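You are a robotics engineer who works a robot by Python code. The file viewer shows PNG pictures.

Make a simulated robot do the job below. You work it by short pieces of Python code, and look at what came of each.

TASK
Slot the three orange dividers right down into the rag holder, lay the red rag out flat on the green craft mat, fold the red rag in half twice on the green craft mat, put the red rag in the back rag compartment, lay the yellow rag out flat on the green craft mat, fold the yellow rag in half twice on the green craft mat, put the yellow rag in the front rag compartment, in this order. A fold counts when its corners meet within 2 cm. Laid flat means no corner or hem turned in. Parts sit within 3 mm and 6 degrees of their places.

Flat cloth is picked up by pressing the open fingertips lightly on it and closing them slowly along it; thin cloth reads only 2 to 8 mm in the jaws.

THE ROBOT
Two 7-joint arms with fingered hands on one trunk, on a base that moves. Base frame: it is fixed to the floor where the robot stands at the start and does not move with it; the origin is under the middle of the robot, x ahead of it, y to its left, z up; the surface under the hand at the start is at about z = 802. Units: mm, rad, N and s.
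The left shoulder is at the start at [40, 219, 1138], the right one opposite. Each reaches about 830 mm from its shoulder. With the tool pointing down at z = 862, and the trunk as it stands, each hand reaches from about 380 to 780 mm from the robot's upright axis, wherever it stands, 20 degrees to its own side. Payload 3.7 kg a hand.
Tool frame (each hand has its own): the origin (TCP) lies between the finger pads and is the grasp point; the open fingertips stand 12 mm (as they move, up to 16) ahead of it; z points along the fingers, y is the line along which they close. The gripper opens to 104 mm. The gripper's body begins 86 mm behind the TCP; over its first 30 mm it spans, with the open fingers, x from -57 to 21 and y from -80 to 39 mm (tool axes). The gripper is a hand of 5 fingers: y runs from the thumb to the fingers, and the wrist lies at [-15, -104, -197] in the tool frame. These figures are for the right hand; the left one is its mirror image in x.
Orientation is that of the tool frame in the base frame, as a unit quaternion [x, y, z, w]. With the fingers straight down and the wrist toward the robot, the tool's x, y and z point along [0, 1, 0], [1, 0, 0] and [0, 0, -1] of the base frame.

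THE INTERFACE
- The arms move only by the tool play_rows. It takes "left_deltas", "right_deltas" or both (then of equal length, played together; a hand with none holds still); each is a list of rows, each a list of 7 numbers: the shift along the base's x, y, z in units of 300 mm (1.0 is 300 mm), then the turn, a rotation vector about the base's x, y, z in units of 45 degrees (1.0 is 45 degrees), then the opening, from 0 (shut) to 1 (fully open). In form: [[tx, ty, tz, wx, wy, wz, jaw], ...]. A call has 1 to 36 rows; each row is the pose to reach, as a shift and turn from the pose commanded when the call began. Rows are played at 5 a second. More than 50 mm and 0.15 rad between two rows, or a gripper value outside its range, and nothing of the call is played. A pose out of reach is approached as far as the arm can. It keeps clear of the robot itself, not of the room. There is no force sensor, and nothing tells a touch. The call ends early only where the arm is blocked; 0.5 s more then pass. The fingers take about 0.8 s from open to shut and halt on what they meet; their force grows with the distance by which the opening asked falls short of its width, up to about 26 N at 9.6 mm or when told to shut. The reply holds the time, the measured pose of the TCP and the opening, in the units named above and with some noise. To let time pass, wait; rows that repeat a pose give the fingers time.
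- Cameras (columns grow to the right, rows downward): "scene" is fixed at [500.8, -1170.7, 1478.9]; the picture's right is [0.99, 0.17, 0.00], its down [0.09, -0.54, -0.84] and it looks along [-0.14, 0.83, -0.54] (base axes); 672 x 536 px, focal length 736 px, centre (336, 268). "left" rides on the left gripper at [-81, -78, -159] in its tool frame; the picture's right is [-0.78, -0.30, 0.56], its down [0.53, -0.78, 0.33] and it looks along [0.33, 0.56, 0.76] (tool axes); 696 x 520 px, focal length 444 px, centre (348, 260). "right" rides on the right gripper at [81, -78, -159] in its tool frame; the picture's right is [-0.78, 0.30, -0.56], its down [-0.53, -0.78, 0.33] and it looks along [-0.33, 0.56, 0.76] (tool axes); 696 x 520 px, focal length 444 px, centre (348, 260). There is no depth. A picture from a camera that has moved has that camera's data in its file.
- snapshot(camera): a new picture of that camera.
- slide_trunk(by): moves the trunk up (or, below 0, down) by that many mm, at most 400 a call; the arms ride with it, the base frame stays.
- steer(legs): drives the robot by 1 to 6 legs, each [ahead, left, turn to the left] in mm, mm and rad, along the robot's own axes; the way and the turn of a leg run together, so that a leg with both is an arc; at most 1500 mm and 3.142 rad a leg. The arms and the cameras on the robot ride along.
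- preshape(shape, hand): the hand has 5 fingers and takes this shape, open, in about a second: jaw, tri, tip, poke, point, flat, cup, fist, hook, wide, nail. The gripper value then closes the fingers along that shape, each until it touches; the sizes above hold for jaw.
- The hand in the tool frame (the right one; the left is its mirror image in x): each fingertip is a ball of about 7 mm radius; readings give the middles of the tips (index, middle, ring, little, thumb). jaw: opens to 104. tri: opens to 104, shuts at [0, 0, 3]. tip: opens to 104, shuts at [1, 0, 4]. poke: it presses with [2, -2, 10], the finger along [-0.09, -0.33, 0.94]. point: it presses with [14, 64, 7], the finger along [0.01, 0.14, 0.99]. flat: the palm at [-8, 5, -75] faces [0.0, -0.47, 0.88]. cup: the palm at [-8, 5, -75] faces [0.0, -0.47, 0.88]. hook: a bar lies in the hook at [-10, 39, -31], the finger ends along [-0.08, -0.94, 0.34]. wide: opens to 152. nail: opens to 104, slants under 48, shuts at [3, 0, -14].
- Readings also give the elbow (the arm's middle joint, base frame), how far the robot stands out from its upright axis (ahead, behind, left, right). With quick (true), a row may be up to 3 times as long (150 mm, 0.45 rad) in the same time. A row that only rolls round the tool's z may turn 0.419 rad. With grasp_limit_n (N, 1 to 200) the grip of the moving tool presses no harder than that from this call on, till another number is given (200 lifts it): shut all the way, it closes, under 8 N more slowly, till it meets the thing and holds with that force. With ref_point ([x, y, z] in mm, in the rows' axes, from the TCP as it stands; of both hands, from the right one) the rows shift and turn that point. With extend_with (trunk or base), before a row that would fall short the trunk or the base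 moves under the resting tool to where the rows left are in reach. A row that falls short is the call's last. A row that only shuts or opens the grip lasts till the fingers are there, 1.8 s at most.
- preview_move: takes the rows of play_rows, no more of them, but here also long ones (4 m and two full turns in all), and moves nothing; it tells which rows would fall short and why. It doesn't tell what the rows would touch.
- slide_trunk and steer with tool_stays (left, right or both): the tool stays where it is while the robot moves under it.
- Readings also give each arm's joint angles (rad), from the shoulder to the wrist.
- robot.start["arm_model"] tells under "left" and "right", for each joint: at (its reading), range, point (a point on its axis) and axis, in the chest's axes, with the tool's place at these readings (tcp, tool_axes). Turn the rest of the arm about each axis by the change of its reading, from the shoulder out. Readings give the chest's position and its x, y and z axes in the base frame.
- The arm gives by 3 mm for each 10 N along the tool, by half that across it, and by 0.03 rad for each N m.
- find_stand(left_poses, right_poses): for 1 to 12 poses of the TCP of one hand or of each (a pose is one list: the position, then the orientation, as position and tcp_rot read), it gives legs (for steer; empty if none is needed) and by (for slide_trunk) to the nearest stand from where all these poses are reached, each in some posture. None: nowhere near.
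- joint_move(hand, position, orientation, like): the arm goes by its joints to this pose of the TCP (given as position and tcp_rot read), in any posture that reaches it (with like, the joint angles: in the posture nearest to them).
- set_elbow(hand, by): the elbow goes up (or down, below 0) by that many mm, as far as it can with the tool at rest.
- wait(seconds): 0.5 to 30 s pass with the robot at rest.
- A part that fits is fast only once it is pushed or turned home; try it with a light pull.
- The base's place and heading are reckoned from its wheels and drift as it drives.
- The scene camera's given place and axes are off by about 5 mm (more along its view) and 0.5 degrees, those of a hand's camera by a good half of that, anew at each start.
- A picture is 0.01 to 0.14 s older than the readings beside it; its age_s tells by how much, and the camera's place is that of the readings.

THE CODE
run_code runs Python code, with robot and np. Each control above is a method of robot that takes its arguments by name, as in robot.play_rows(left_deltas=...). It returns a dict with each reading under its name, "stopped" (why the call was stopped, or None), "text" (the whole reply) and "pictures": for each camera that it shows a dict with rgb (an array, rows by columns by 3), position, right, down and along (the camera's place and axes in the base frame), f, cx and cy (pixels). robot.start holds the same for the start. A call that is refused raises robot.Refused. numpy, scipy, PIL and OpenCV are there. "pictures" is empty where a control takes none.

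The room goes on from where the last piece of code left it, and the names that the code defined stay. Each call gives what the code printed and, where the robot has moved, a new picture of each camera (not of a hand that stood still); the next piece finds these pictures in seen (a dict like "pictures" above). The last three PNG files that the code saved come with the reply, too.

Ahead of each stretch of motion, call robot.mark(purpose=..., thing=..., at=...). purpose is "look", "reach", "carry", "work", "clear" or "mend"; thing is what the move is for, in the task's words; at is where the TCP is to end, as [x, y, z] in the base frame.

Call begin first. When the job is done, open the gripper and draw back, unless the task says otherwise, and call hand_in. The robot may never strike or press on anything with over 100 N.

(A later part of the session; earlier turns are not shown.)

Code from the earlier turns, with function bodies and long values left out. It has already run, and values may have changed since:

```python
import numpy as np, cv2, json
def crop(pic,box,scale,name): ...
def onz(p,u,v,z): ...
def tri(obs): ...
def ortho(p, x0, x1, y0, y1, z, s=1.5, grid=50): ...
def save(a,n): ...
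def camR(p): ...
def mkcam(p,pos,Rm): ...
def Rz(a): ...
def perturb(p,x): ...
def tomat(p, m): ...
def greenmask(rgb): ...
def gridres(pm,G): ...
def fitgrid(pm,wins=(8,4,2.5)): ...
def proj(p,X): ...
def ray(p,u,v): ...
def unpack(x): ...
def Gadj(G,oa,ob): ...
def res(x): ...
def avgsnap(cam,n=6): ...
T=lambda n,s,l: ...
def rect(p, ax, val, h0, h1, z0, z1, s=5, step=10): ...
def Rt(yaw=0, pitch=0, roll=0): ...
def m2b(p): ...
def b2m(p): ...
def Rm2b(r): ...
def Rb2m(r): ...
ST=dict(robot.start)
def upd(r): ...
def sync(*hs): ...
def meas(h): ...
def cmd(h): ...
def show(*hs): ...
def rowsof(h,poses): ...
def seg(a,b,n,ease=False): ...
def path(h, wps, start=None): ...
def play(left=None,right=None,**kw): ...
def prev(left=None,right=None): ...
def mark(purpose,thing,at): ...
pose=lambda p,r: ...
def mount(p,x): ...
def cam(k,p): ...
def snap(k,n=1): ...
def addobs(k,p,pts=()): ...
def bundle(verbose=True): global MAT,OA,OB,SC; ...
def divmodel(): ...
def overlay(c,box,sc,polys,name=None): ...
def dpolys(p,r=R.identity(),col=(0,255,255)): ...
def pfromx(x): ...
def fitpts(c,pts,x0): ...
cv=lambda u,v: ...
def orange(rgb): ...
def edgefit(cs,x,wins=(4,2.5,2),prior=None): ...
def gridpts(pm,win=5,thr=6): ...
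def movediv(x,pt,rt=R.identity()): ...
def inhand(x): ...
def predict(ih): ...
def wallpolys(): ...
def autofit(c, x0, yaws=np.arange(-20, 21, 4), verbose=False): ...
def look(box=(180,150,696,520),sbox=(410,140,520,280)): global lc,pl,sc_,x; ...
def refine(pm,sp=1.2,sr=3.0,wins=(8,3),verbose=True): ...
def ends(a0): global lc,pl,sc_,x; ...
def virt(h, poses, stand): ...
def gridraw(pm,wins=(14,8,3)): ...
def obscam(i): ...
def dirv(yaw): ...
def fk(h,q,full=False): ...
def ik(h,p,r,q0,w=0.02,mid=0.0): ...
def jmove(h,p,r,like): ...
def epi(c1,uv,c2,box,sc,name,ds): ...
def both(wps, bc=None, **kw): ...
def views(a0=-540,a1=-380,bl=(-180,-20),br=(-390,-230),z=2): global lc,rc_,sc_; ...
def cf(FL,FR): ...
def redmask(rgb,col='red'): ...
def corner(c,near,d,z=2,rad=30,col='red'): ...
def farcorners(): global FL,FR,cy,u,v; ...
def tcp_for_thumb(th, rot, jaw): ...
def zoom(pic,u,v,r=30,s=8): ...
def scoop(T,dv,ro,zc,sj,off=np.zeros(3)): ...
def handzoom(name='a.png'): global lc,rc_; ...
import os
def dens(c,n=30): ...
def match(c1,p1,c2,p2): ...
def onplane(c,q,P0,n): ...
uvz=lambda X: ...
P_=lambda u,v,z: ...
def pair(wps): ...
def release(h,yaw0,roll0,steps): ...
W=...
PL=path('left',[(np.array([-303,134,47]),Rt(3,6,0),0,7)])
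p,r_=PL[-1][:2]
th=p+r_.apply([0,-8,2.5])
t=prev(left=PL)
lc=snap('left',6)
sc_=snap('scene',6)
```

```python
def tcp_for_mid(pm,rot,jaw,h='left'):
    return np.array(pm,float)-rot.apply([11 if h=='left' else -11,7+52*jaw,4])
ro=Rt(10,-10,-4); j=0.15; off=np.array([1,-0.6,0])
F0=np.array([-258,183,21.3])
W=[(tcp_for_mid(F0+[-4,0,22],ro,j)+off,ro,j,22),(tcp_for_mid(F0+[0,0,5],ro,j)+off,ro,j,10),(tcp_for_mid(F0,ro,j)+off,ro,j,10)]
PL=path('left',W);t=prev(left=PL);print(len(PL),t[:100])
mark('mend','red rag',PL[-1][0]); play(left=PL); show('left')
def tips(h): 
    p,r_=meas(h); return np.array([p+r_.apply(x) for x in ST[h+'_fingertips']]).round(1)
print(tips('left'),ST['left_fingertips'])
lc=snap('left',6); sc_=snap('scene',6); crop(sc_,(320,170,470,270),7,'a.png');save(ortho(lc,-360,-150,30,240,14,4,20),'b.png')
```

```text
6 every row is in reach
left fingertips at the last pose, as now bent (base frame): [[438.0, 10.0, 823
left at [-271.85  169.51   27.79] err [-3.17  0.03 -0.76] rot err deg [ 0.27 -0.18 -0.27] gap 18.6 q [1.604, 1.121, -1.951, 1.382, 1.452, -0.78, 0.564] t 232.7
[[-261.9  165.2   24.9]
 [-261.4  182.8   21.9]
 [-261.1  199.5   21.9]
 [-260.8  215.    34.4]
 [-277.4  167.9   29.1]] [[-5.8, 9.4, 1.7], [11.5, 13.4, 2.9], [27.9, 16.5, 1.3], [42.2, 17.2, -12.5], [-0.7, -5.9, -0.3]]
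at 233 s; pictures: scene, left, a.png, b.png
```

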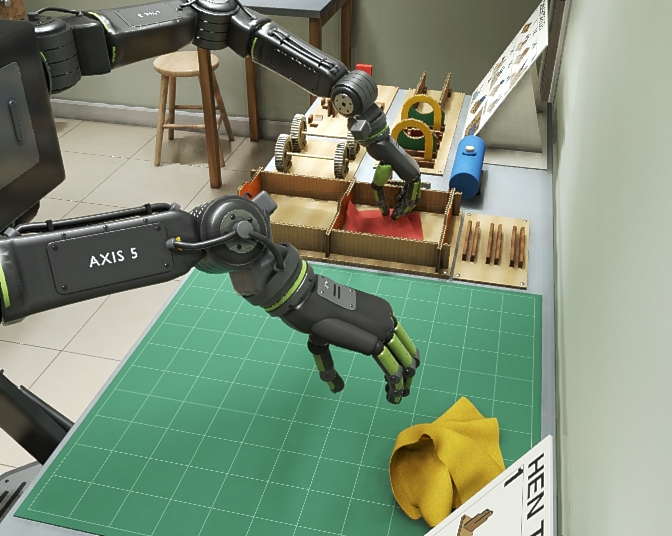

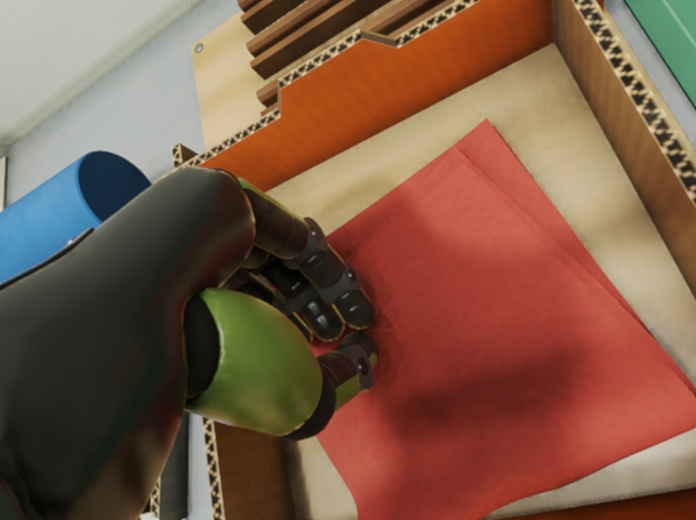

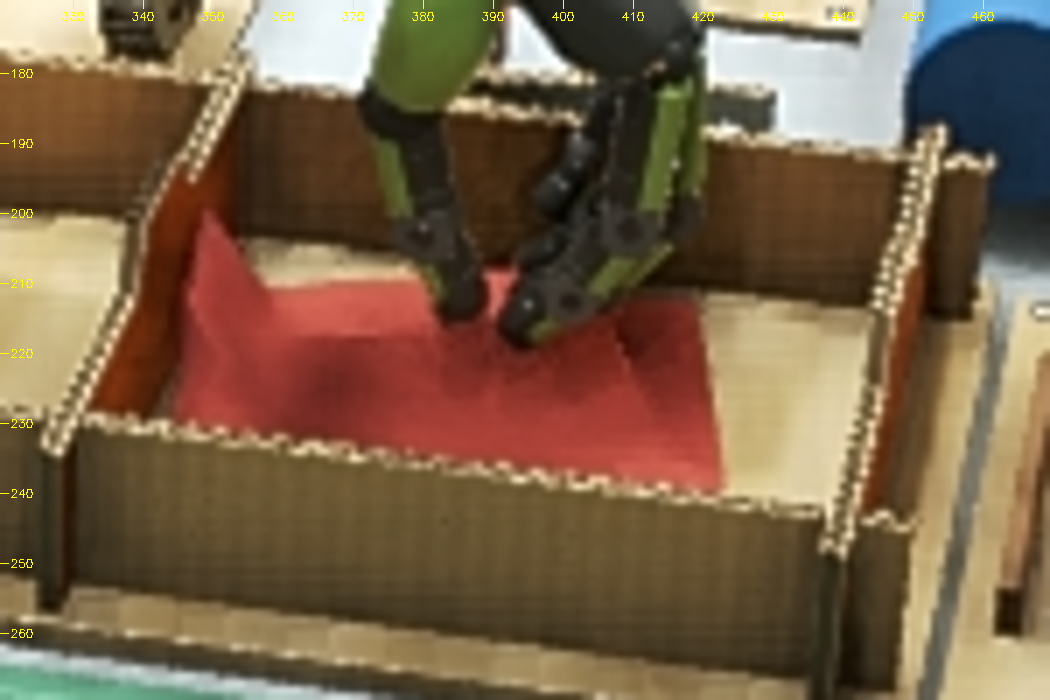

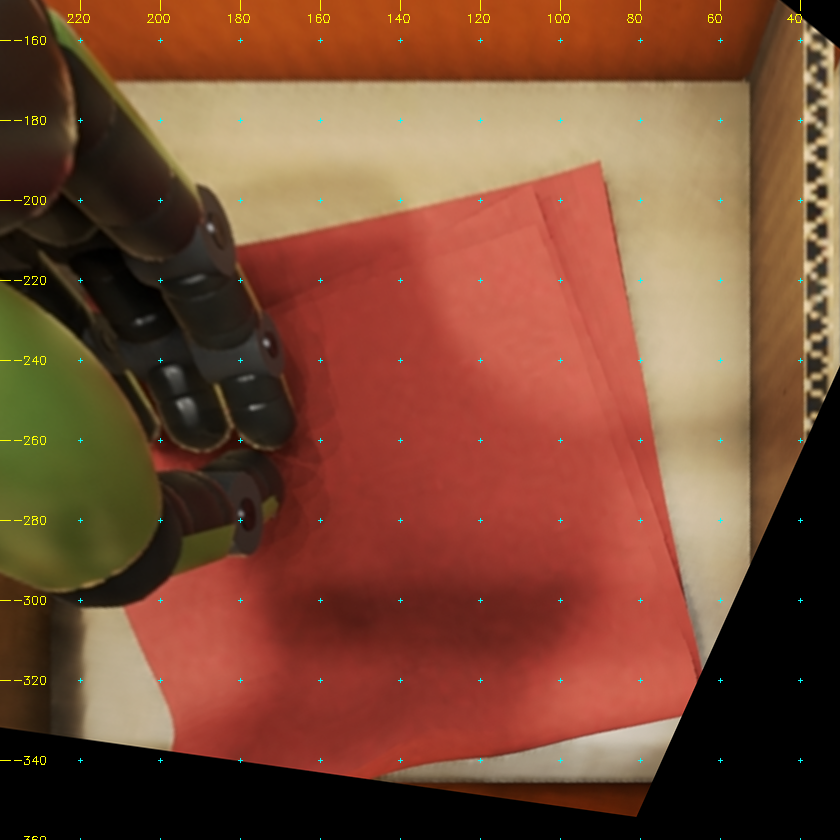

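```python
p,r_=cmd('left'); dd=dirv(-8)
W=[(p+[0,0,-1.2],None,None,5),(p+[0,0,-1.2]+14*dd,None,None,4)]
mark('mend','red rag',W[-1][0]); play(left=path('left',W)); show('left');print(tips('left'),ST['left_fingertips'])
lc=snap('left',6); sc_=snap('scene',6); crop(sc_,(320,170,470,270),7,'a.png');save(ortho(lc,-360,-150,30,240,14,4,20),'b.png')
```

```text
left at [-257.37  167.57   25.89] err [-2.55  0.04 -1.46] rot err deg [ 0.17  0.06 -0.11] gap 16.5 q [1.585, 1.075, -1.939, 1.319, 1.48, -0.777, 0.539] t 234.2
[[-242.2  164.3   20. ]
 [-245.1  181.2   18.4]
 [-246.7  197.6   19.9]
 [-245.3  213.8   31.4]
 [-272.9  165.2   25.4]] [[-5.6, 15.2, 3.7], [11.6, 15.5, 4.1], [27.9, 16.5, 1.3], [42.8, 18.6, -11.8], [0.6, -15.4, 3.2]]
at 234 s; pictures: scene, left, a.png, b.png
```

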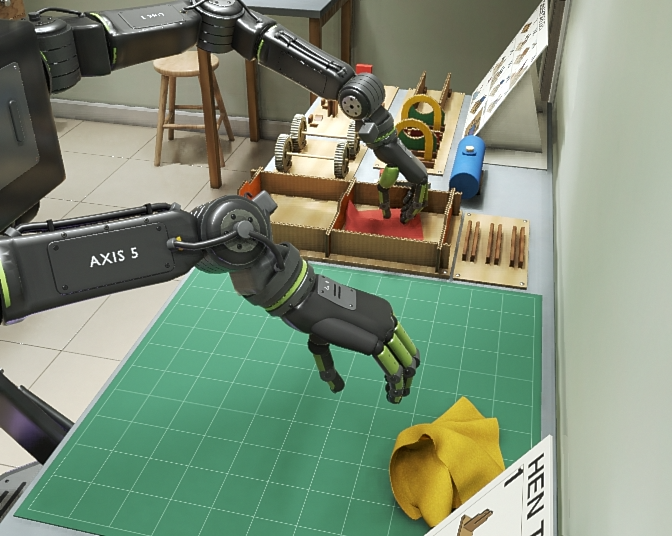

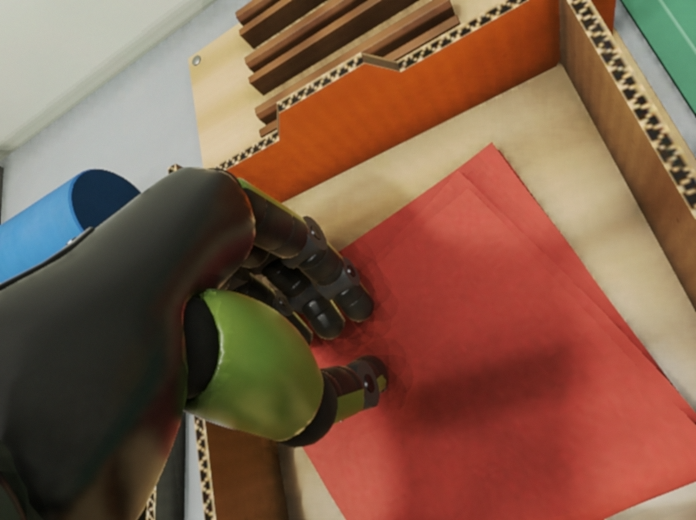

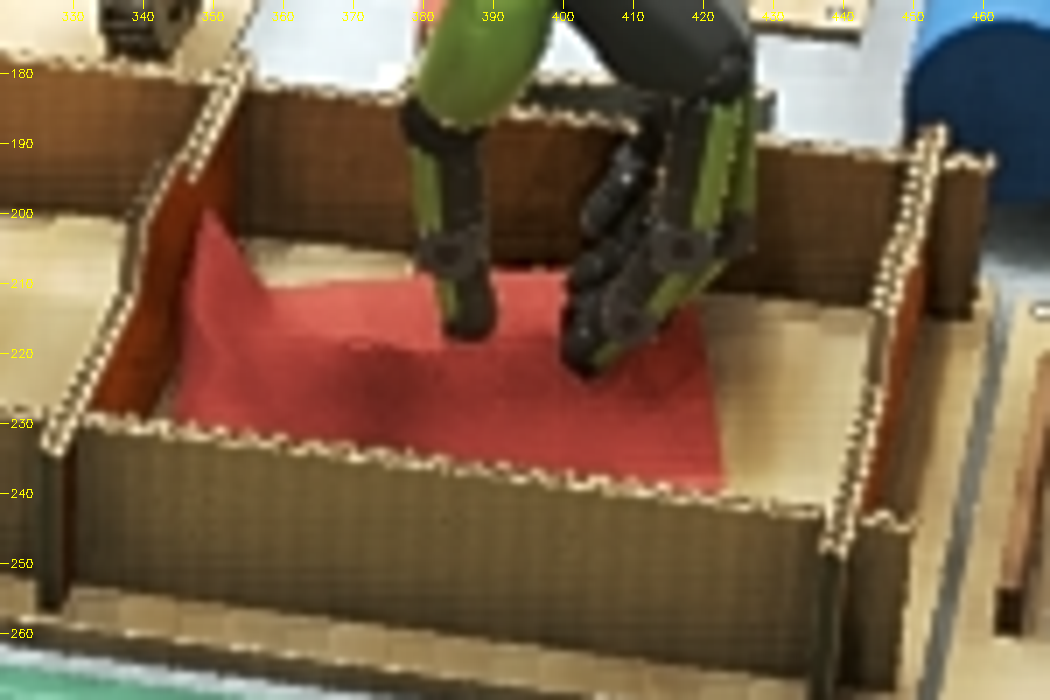

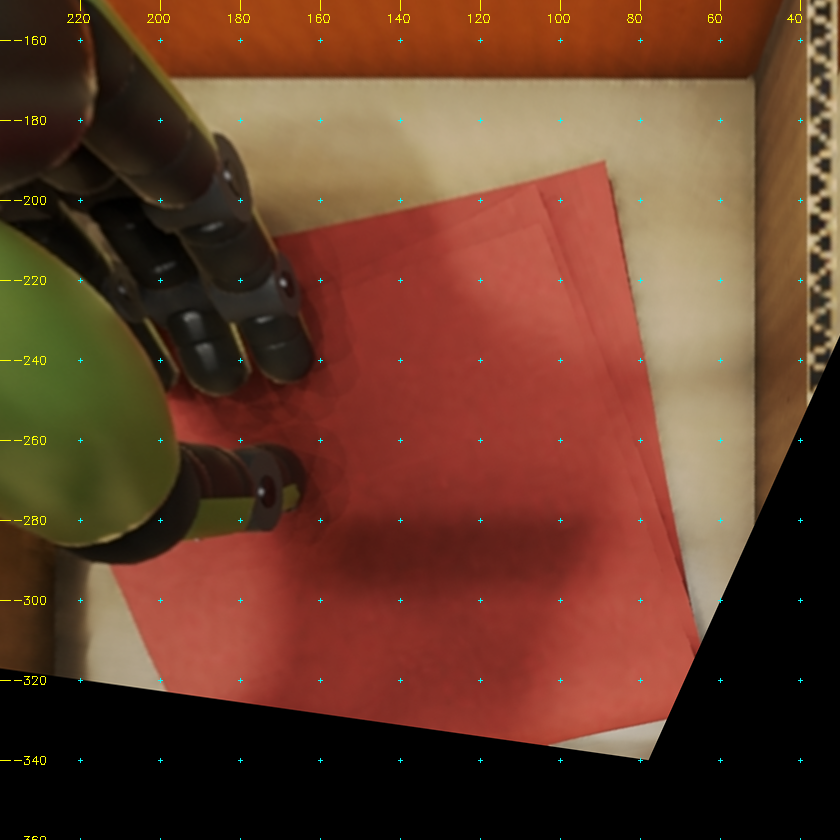

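```python
p,r_=cmd('left')
W=[(p+[-3,0,-3],None,None,5),(p+[-3,0,-3]+12*dd,None,None,4)]
mark('mend','red rag',W[-1][0]); play(left=path('left',W)); show('left');print(tips('left'),ST['left_fingertips'])
lc=snap('left',6); sc_=snap('scene',6); crop(sc_,(320,170,470,270),7,'a.png');save(ortho(lc,-360,-150,30,240,11,4,20),'b.png')
```

```text
left at [-247.65  167.69   22.99] err [-1.72  1.83 -1.36] rot err deg [ 0.1  -0.04 -0.1 ] gap 16.6 q [1.566, 1.042, -1.925, 1.267, 1.503, -0.773, 0.515] t 235.3
[[-232.5  164.4   17.1]
 [-235.4  181.3   15.5]
 [-237.   197.7   17. ]
 [-235.9  213.2   28.9]
 [-263.2  165.4   22.5]] [[-5.6, 15.2, 3.7], [11.6, 15.5, 4.1], [27.9, 16.5, 1.3], [42.1, 18.1, -12.1], [0.6, -15.4, 3.2]]
at 235 s; pictures: scene, left, a.png, b.png
```

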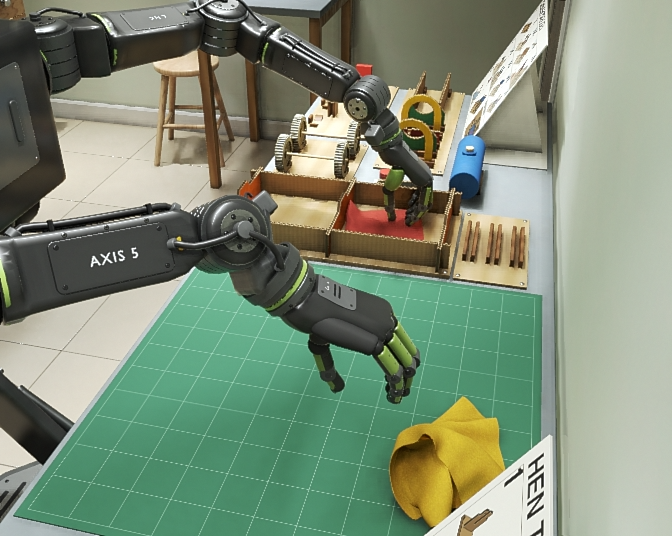

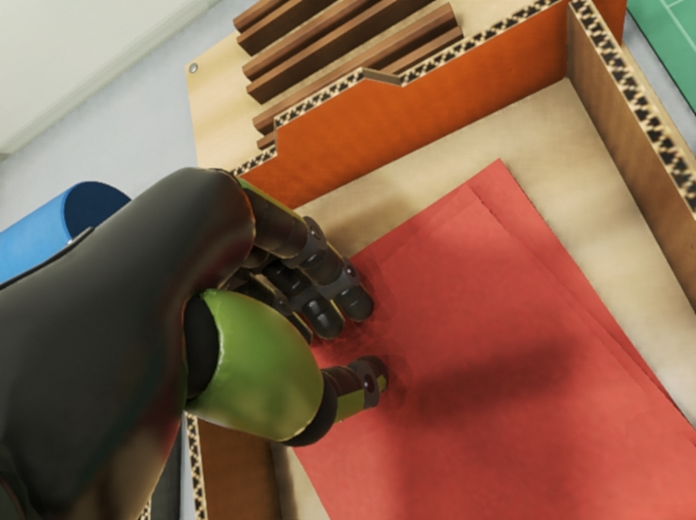

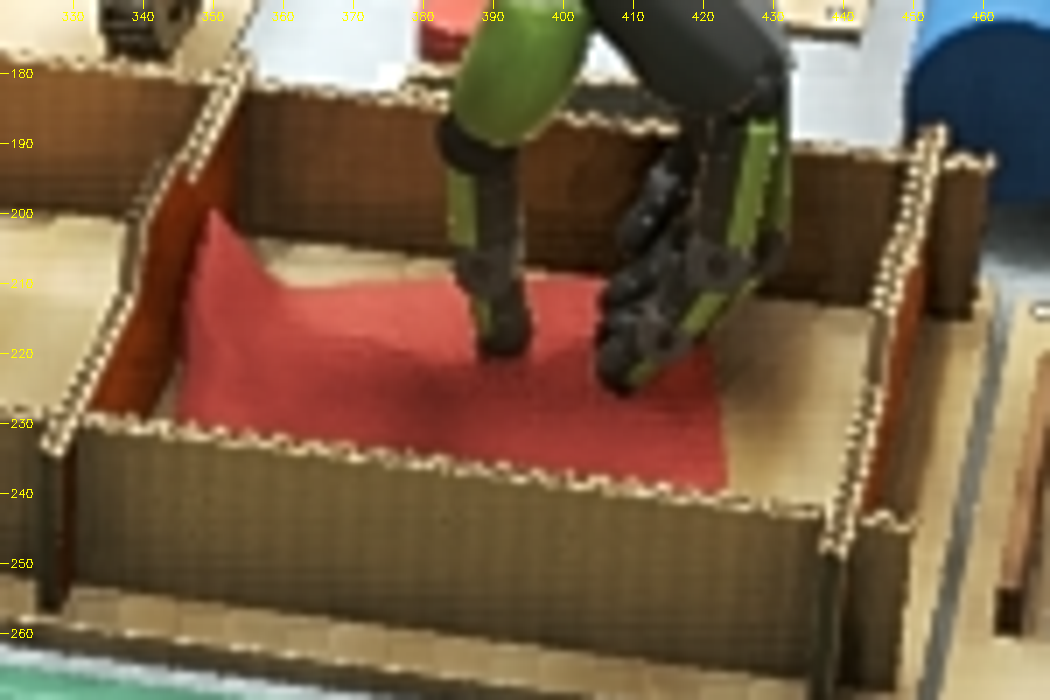

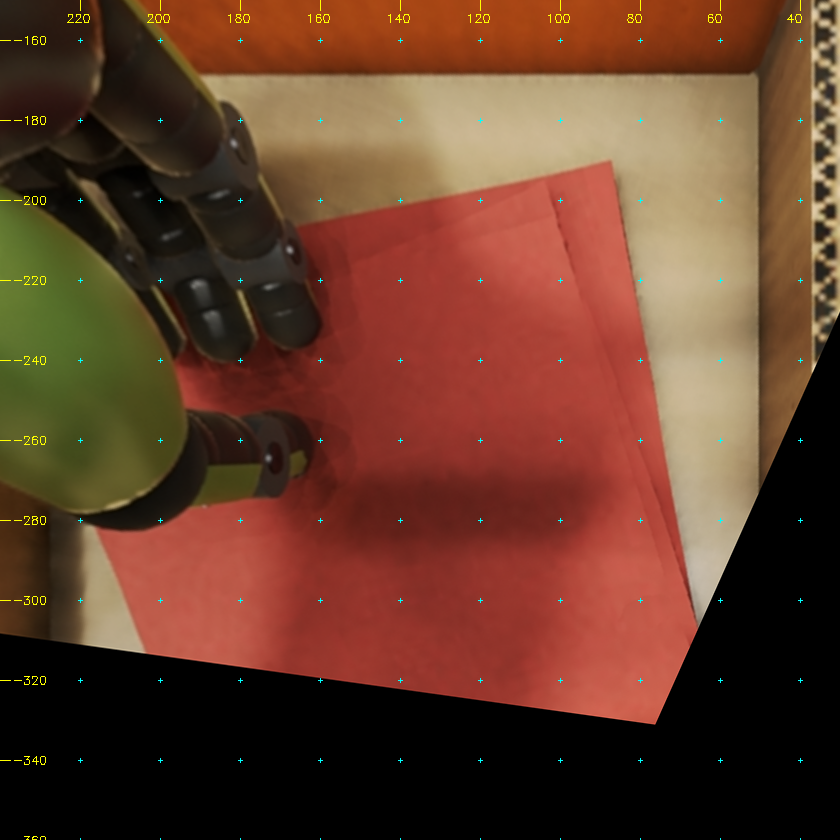

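```python
p,r_=cmd('left')
W=[(p+[-6,0,6],None,None,10),(p+[-19,1,6],None,None,14),(p+[-21,1,-2.2],None,None,5),(p+[-21,1,-2.2]+15*dd,None,None,4)]
mark('mend','red rag',W[-1][0]); play(left=path('left',W)); show('left');print(tips('left'),ST['left_fingertips'])
lc=snap('left',6); sc_=snap('scene',6); crop(sc_,(320,170,470,270),7,'a.png');save(ortho(lc,-360,-150,30,240,8,4,20),'b.png')
```

```text
left at [-254.84  165.96   22.09] err [-2.76  1.18 -0.06] rot err deg [ 0.1  -0.05 -0.19] gap 15.6 q [1.571, 1.054, -1.943, 1.297, 1.487, -0.761, 0.541] t 237.2
[[-240.9  161.4   16.1]
 [-243.3  178.8   14.6]
 [-244.1  196.    16.1]
 [-243.   211.5   28. ]
 [-270.4  163.6   21.6]] [[-6.6, 13.8, 4.1], [11.0, 14.7, 4.3], [27.9, 16.5, 1.3], [42.1, 18.1, -12.1], [0.6, -15.4, 3.2]]
at 237 s; pictures: scene, left, a.png, b.png
```

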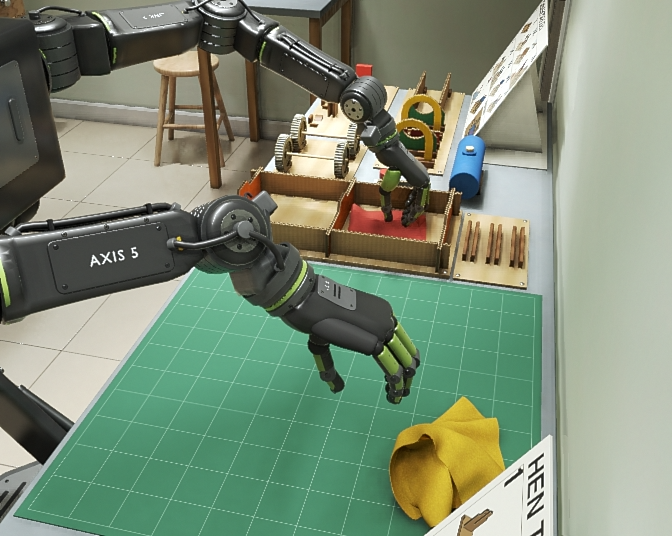

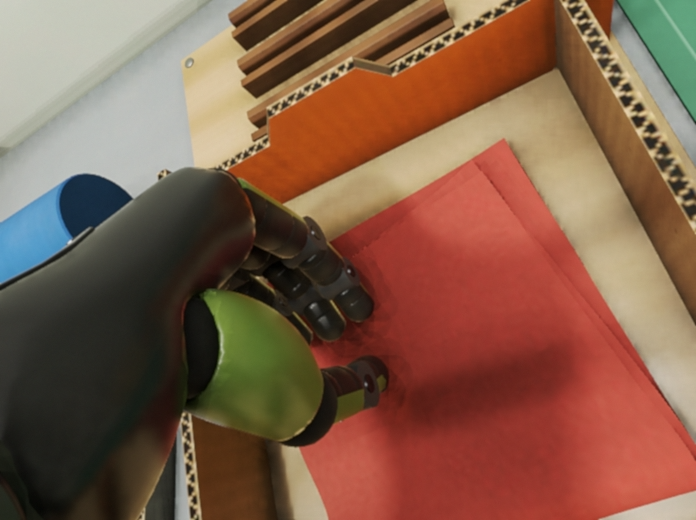

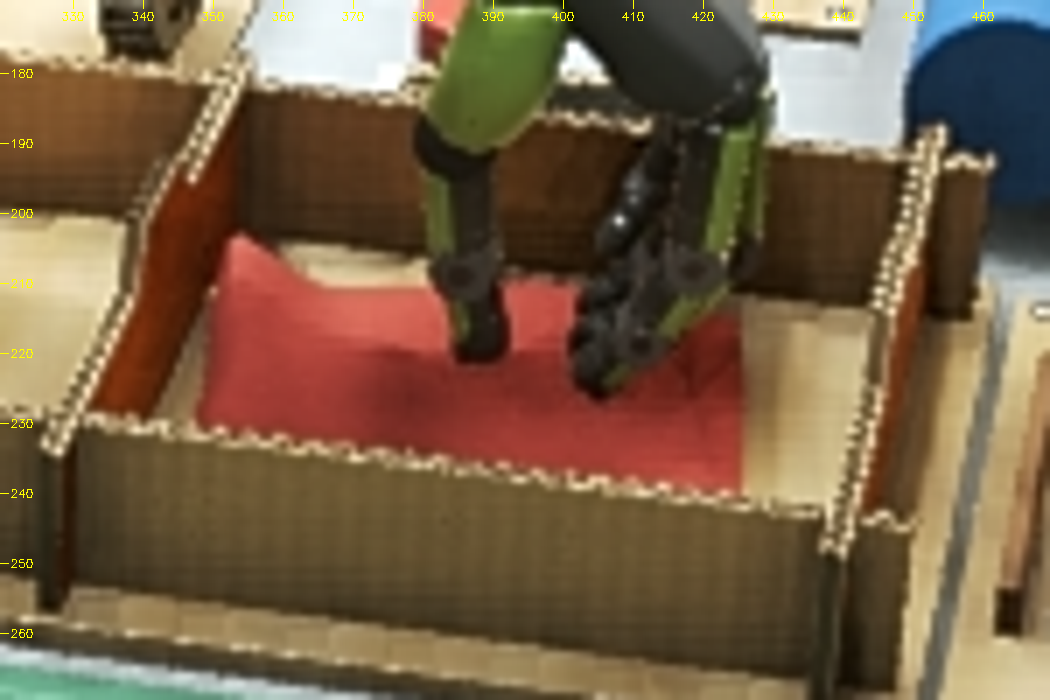

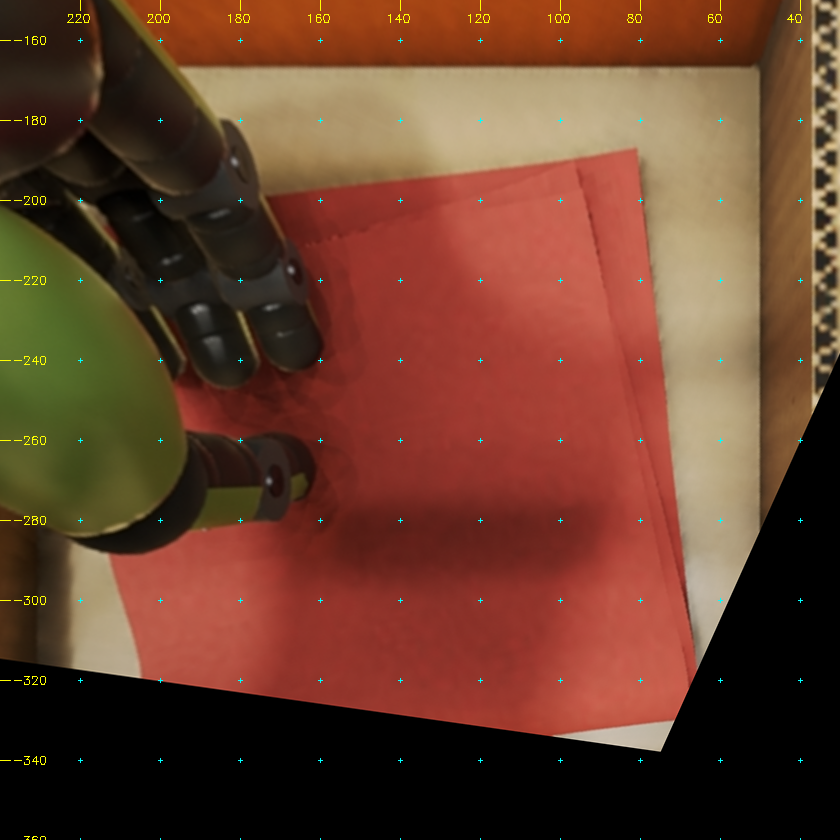

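```python
ro=Rt(8,-1.5,-2); off=np.array([2.4,-1.0,0.5]); F1=np.array([-205.5,186,12.3])
p,r_=cmd('left')
W=[(p+[0,0,9],None,0.15,10),(tcp_for_mid(F1+[-6,0,13],ro,0.4)+off,ro,0.4,18),(tcp_for_mid(F1+[0,0,4],ro,0.4)+off,ro,0.4,10),(tcp_for_mid(F1,ro,0.4)+off,ro,0.4,10)]
PL=path('left',W);t=prev(left=PL);print(len(PL),t[:100])
mark('mend','red rag',PL[-1][0]); play(left=PL,grasp_limit_n=200); show('left');print(tips('left'),ST['left_fingertips'])
lc=snap('left',6); sc_=snap('scene',6); crop(sc_,(320,170,470,270),7,'a.png');save(ortho(lc,-360,-150,30,240,8,4,20),'b.png')
```

```text
6 every row is in reach
left fingertips at the last pose, as now bent (base frame): [[464.0, 6.0, 817.
left at [-228.08  171.54   19.09] err [0.91 1.14 1.18] rot err deg [-0.24  0.17  0.17] gap 42.0 q [1.534, 1.051, -1.936, 1.295, 1.337, -0.618, 0.606] t 238.9
[[-200.   169.9   14.4]
 [-202.3  186.3   14.5]
 [-204.3  203.1   15.9]
 [-203.5  218.7   28.9]
 [-256.9  166.7   17.1]] [[-5.5, 27.7, 4.1], [11.1, 27.7, 3.3], [27.9, 28.1, 1.3], [42.7, 30.7, -12.4], [-0.6, -29.1, 2.9]]
at 239 s; pictures: scene, left, a.png, b.png
```

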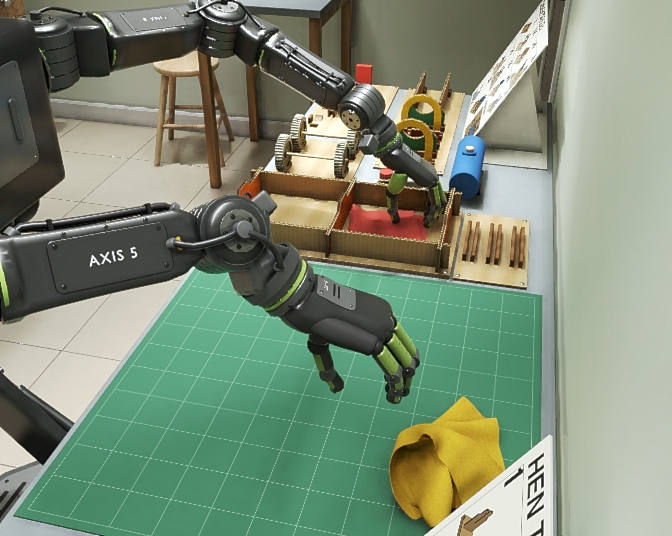

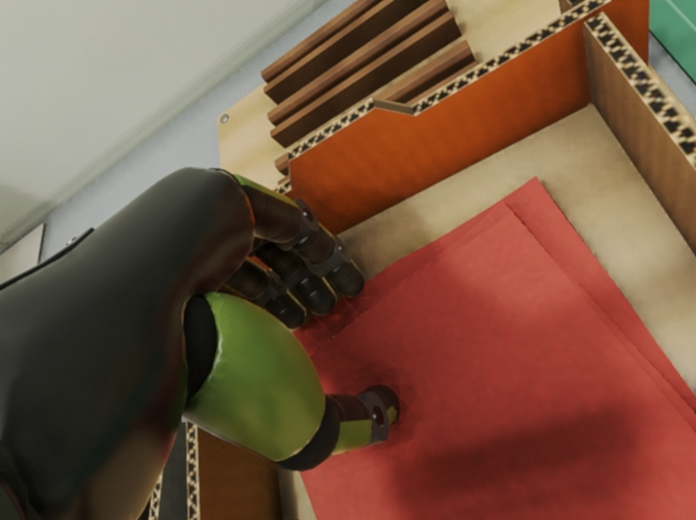

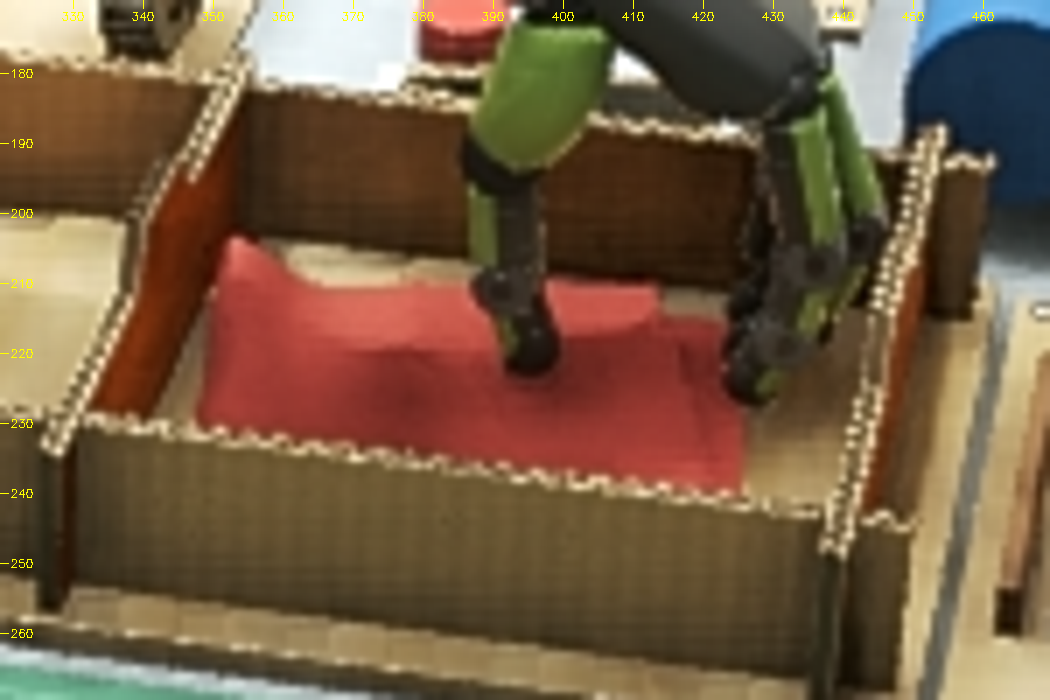

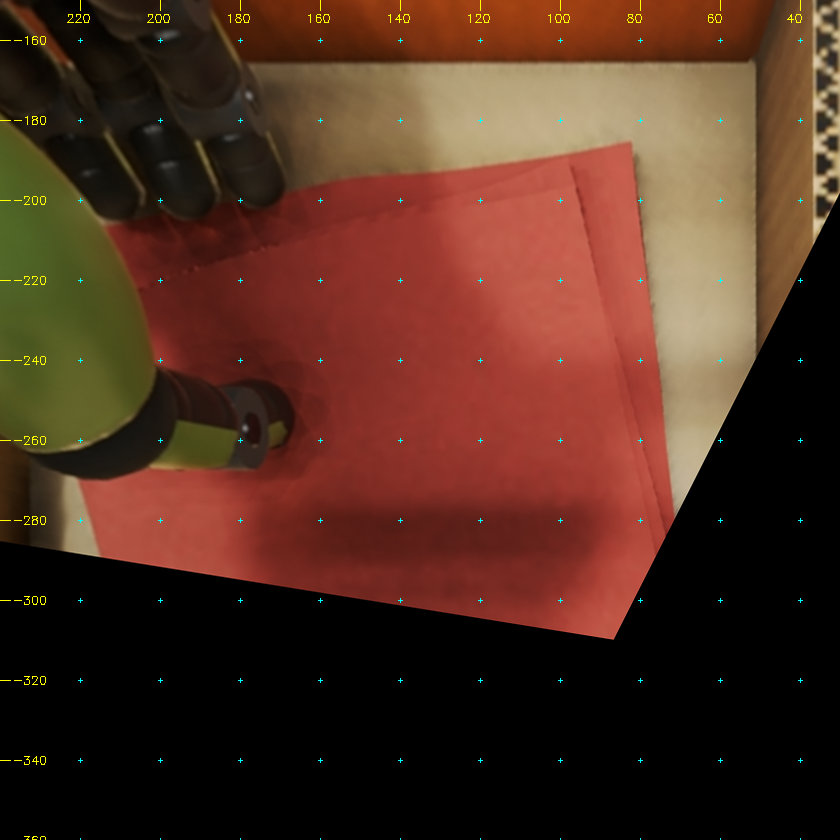

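```python
ro=Rt(8,0.6,-2); F2=F1+[-3.5,-0.5,-0.3]
PL=[(tcp_for_mid(F2,ro,0.4)+off,ro,0.4)]*2+[(tcp_for_mid(F2,ro,j)+off,ro,j) for j in (0.36,0.32,0.28)]
mark('mend','red rag',PL[-1][0]); play(left=PL); show('left');print(tips('left'),ST['left_fingertips'])
lc=snap('left',6); sc_=snap('scene',6); crop(sc_,(320,170,470,270),7,'a.png');save(ortho(lc,-360,-150,30,240,8,4,20),'b.png')
```

```text
left at [-226.68  171.55   16.99] err [-0.2   0.8   0.34] rot err deg [ 0.03  0.02 -0.11] gap 20.9 q [1.522, 1.065, -1.936, 1.321, 1.258, -0.578, 0.67] t 240.4
[[-212.2  167.7   14. ]
 [-211.7  184.6   13.6]
 [-216.6  201.3   15.4]
 [-217.3  215.3   28.4]
 [-236.5  169.3   17.1]] [[-5.7, 13.8, 3.3], [11.0, 16.6, 3.2], [28.1, 14.0, 0.8], [41.6, 15.4, -12.7], [-0.9, -10.0, -0.2]]
at 241 s; pictures: scene, left, a.png, b.png
```

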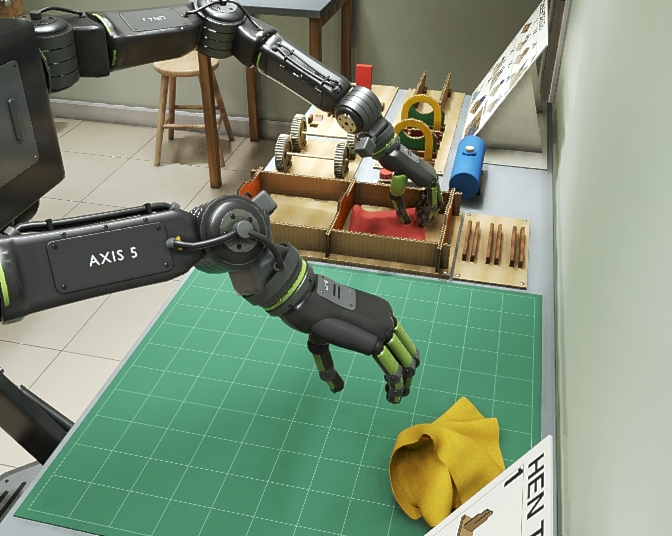

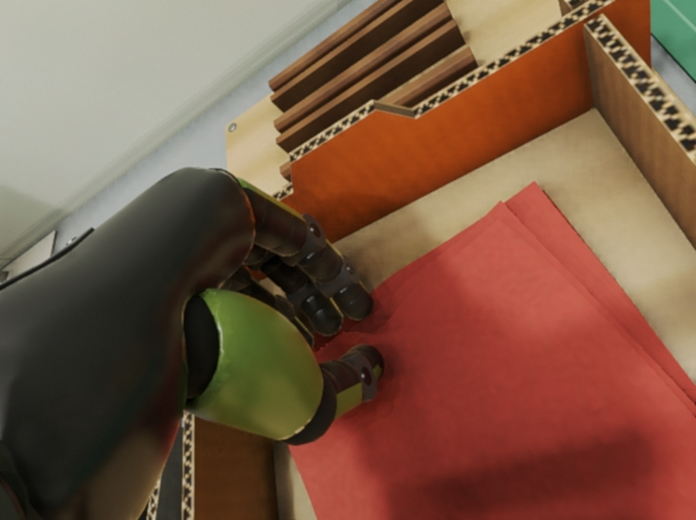

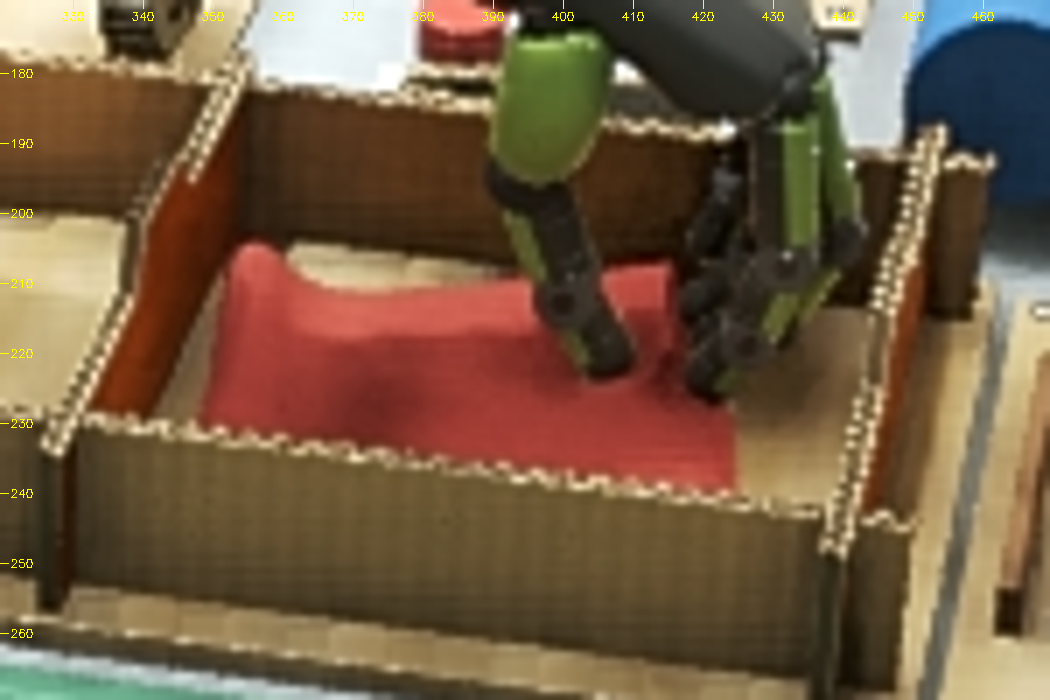

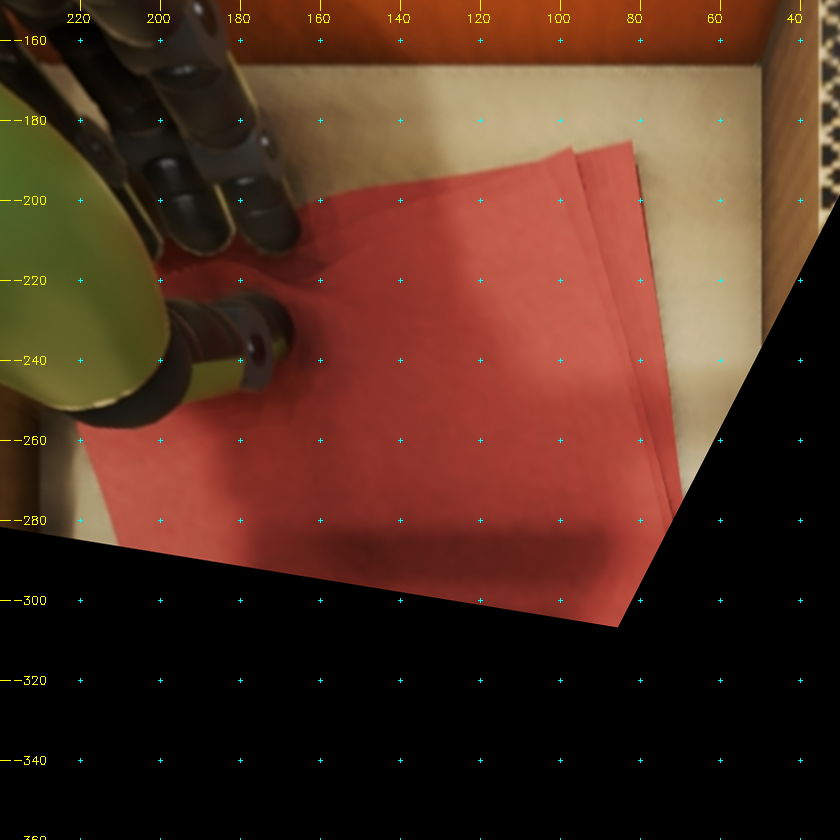

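```python
p,r_=cmd('left')
W=[(p+[0,0,16],None,None,16),(p+[-12,-6,60],Rt(6,0,0),0.4,24)]
mark('clear','red rag',W[-1][0]); play(left=path('left',W)); show('left')
lc=snap('left',6); sc_=snap('scene',6); crop(sc_,(320,170,470,270),7,'a.png');save(ortho(lc,-360,-150,30,240,8,4,20),'b.png')
```

```text
left at [-240.19  168.44   79.79] err [-1.7   3.7   3.14] rot err deg [ 0.    0.   -0.15] gap 40.3 q [1.688, 1.14, -1.941, 1.463, 1.281, -0.744, 0.614] t 241.7
at 242 s; pictures: scene, left, a.png, b.png
```

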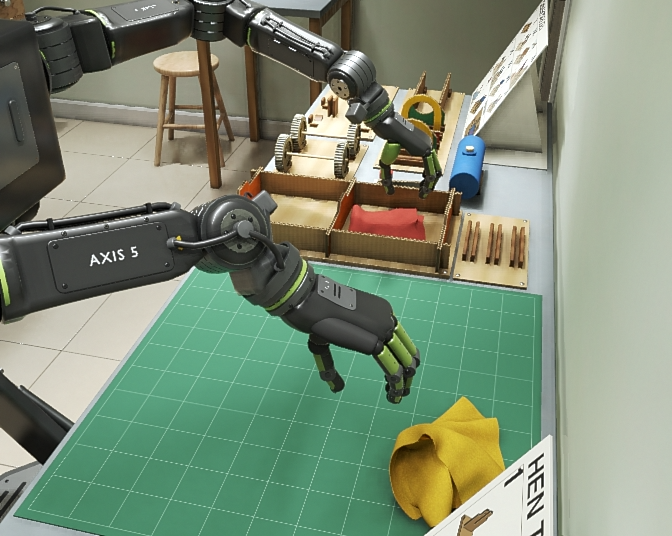

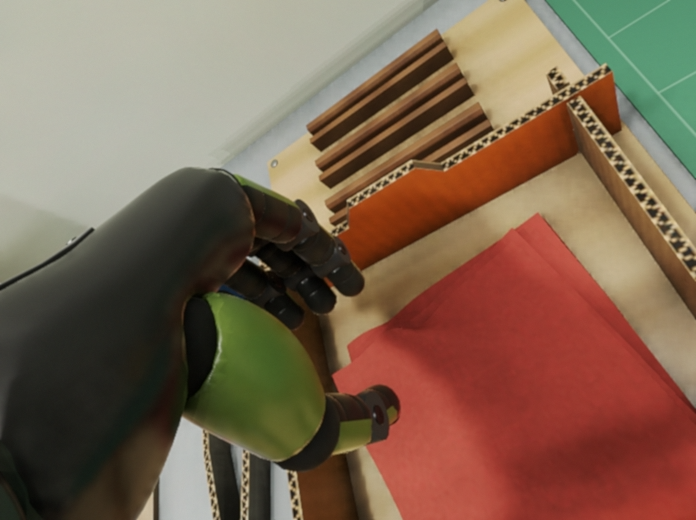

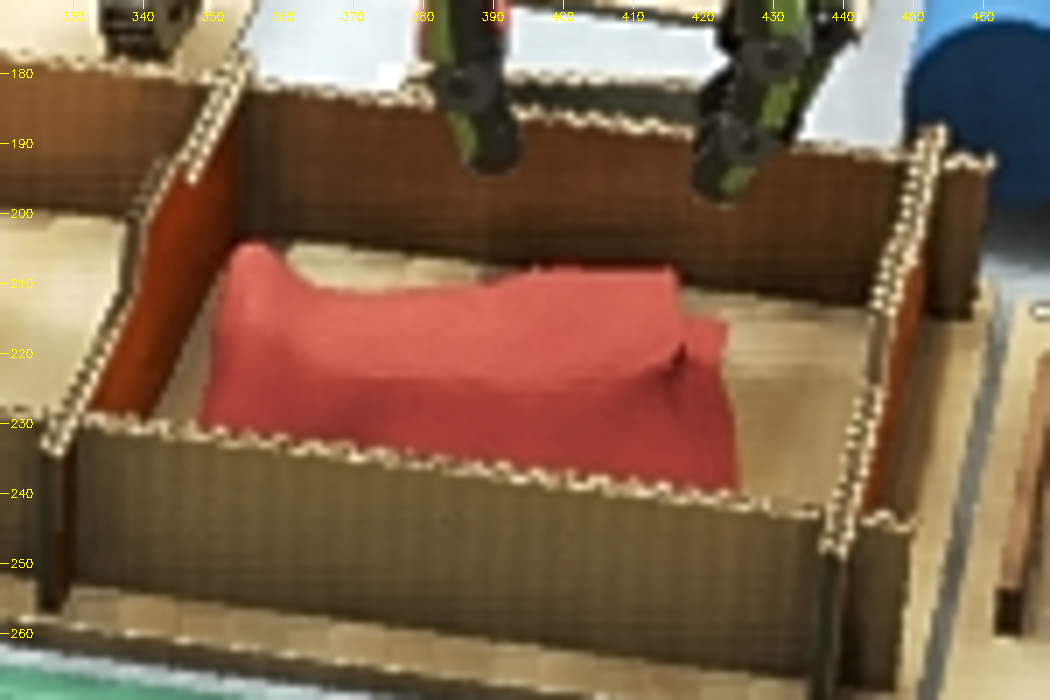

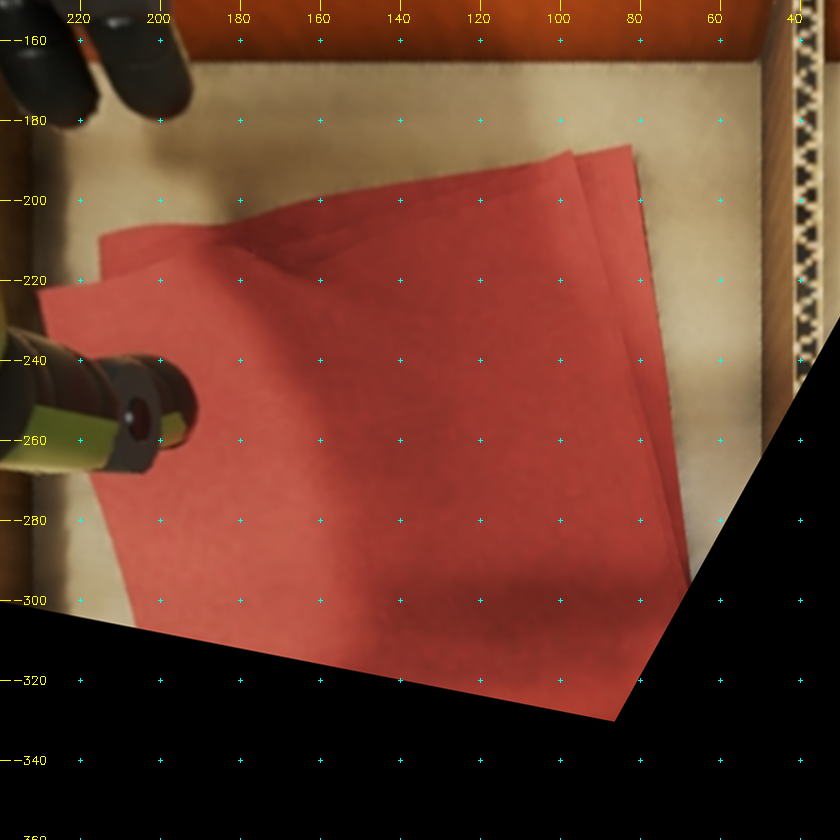

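```python
lc=snap('left',10); sc_=snap('scene',12)
A=np.hstack([zoom(lc,355,355,35,10),zoom(sc_,417,214,14,25)]); B=np.hstack([zoom(lc,530,230,35,10),zoom(sc_,355,210,14,25)])
os.remove('t.png');save(np.vstack([A,B]),'a.png')
a_=tri([(lc,332.5,375),(sc_,415.4,207.7)]);b_=tri([(lc,347.5,346),(sc_,423.3,215.3)]);print(a_,b_,np.linalg.norm(a_[0]-b_[0]))
```

```text
(array([-226.3,  224.3,   16.5]), [0.0, 0.0]) (array([-209.4,  215.1,    7.3]), [0.1, 0.1]) 21.328150412072784
at 242 s; pictures: a.png
```

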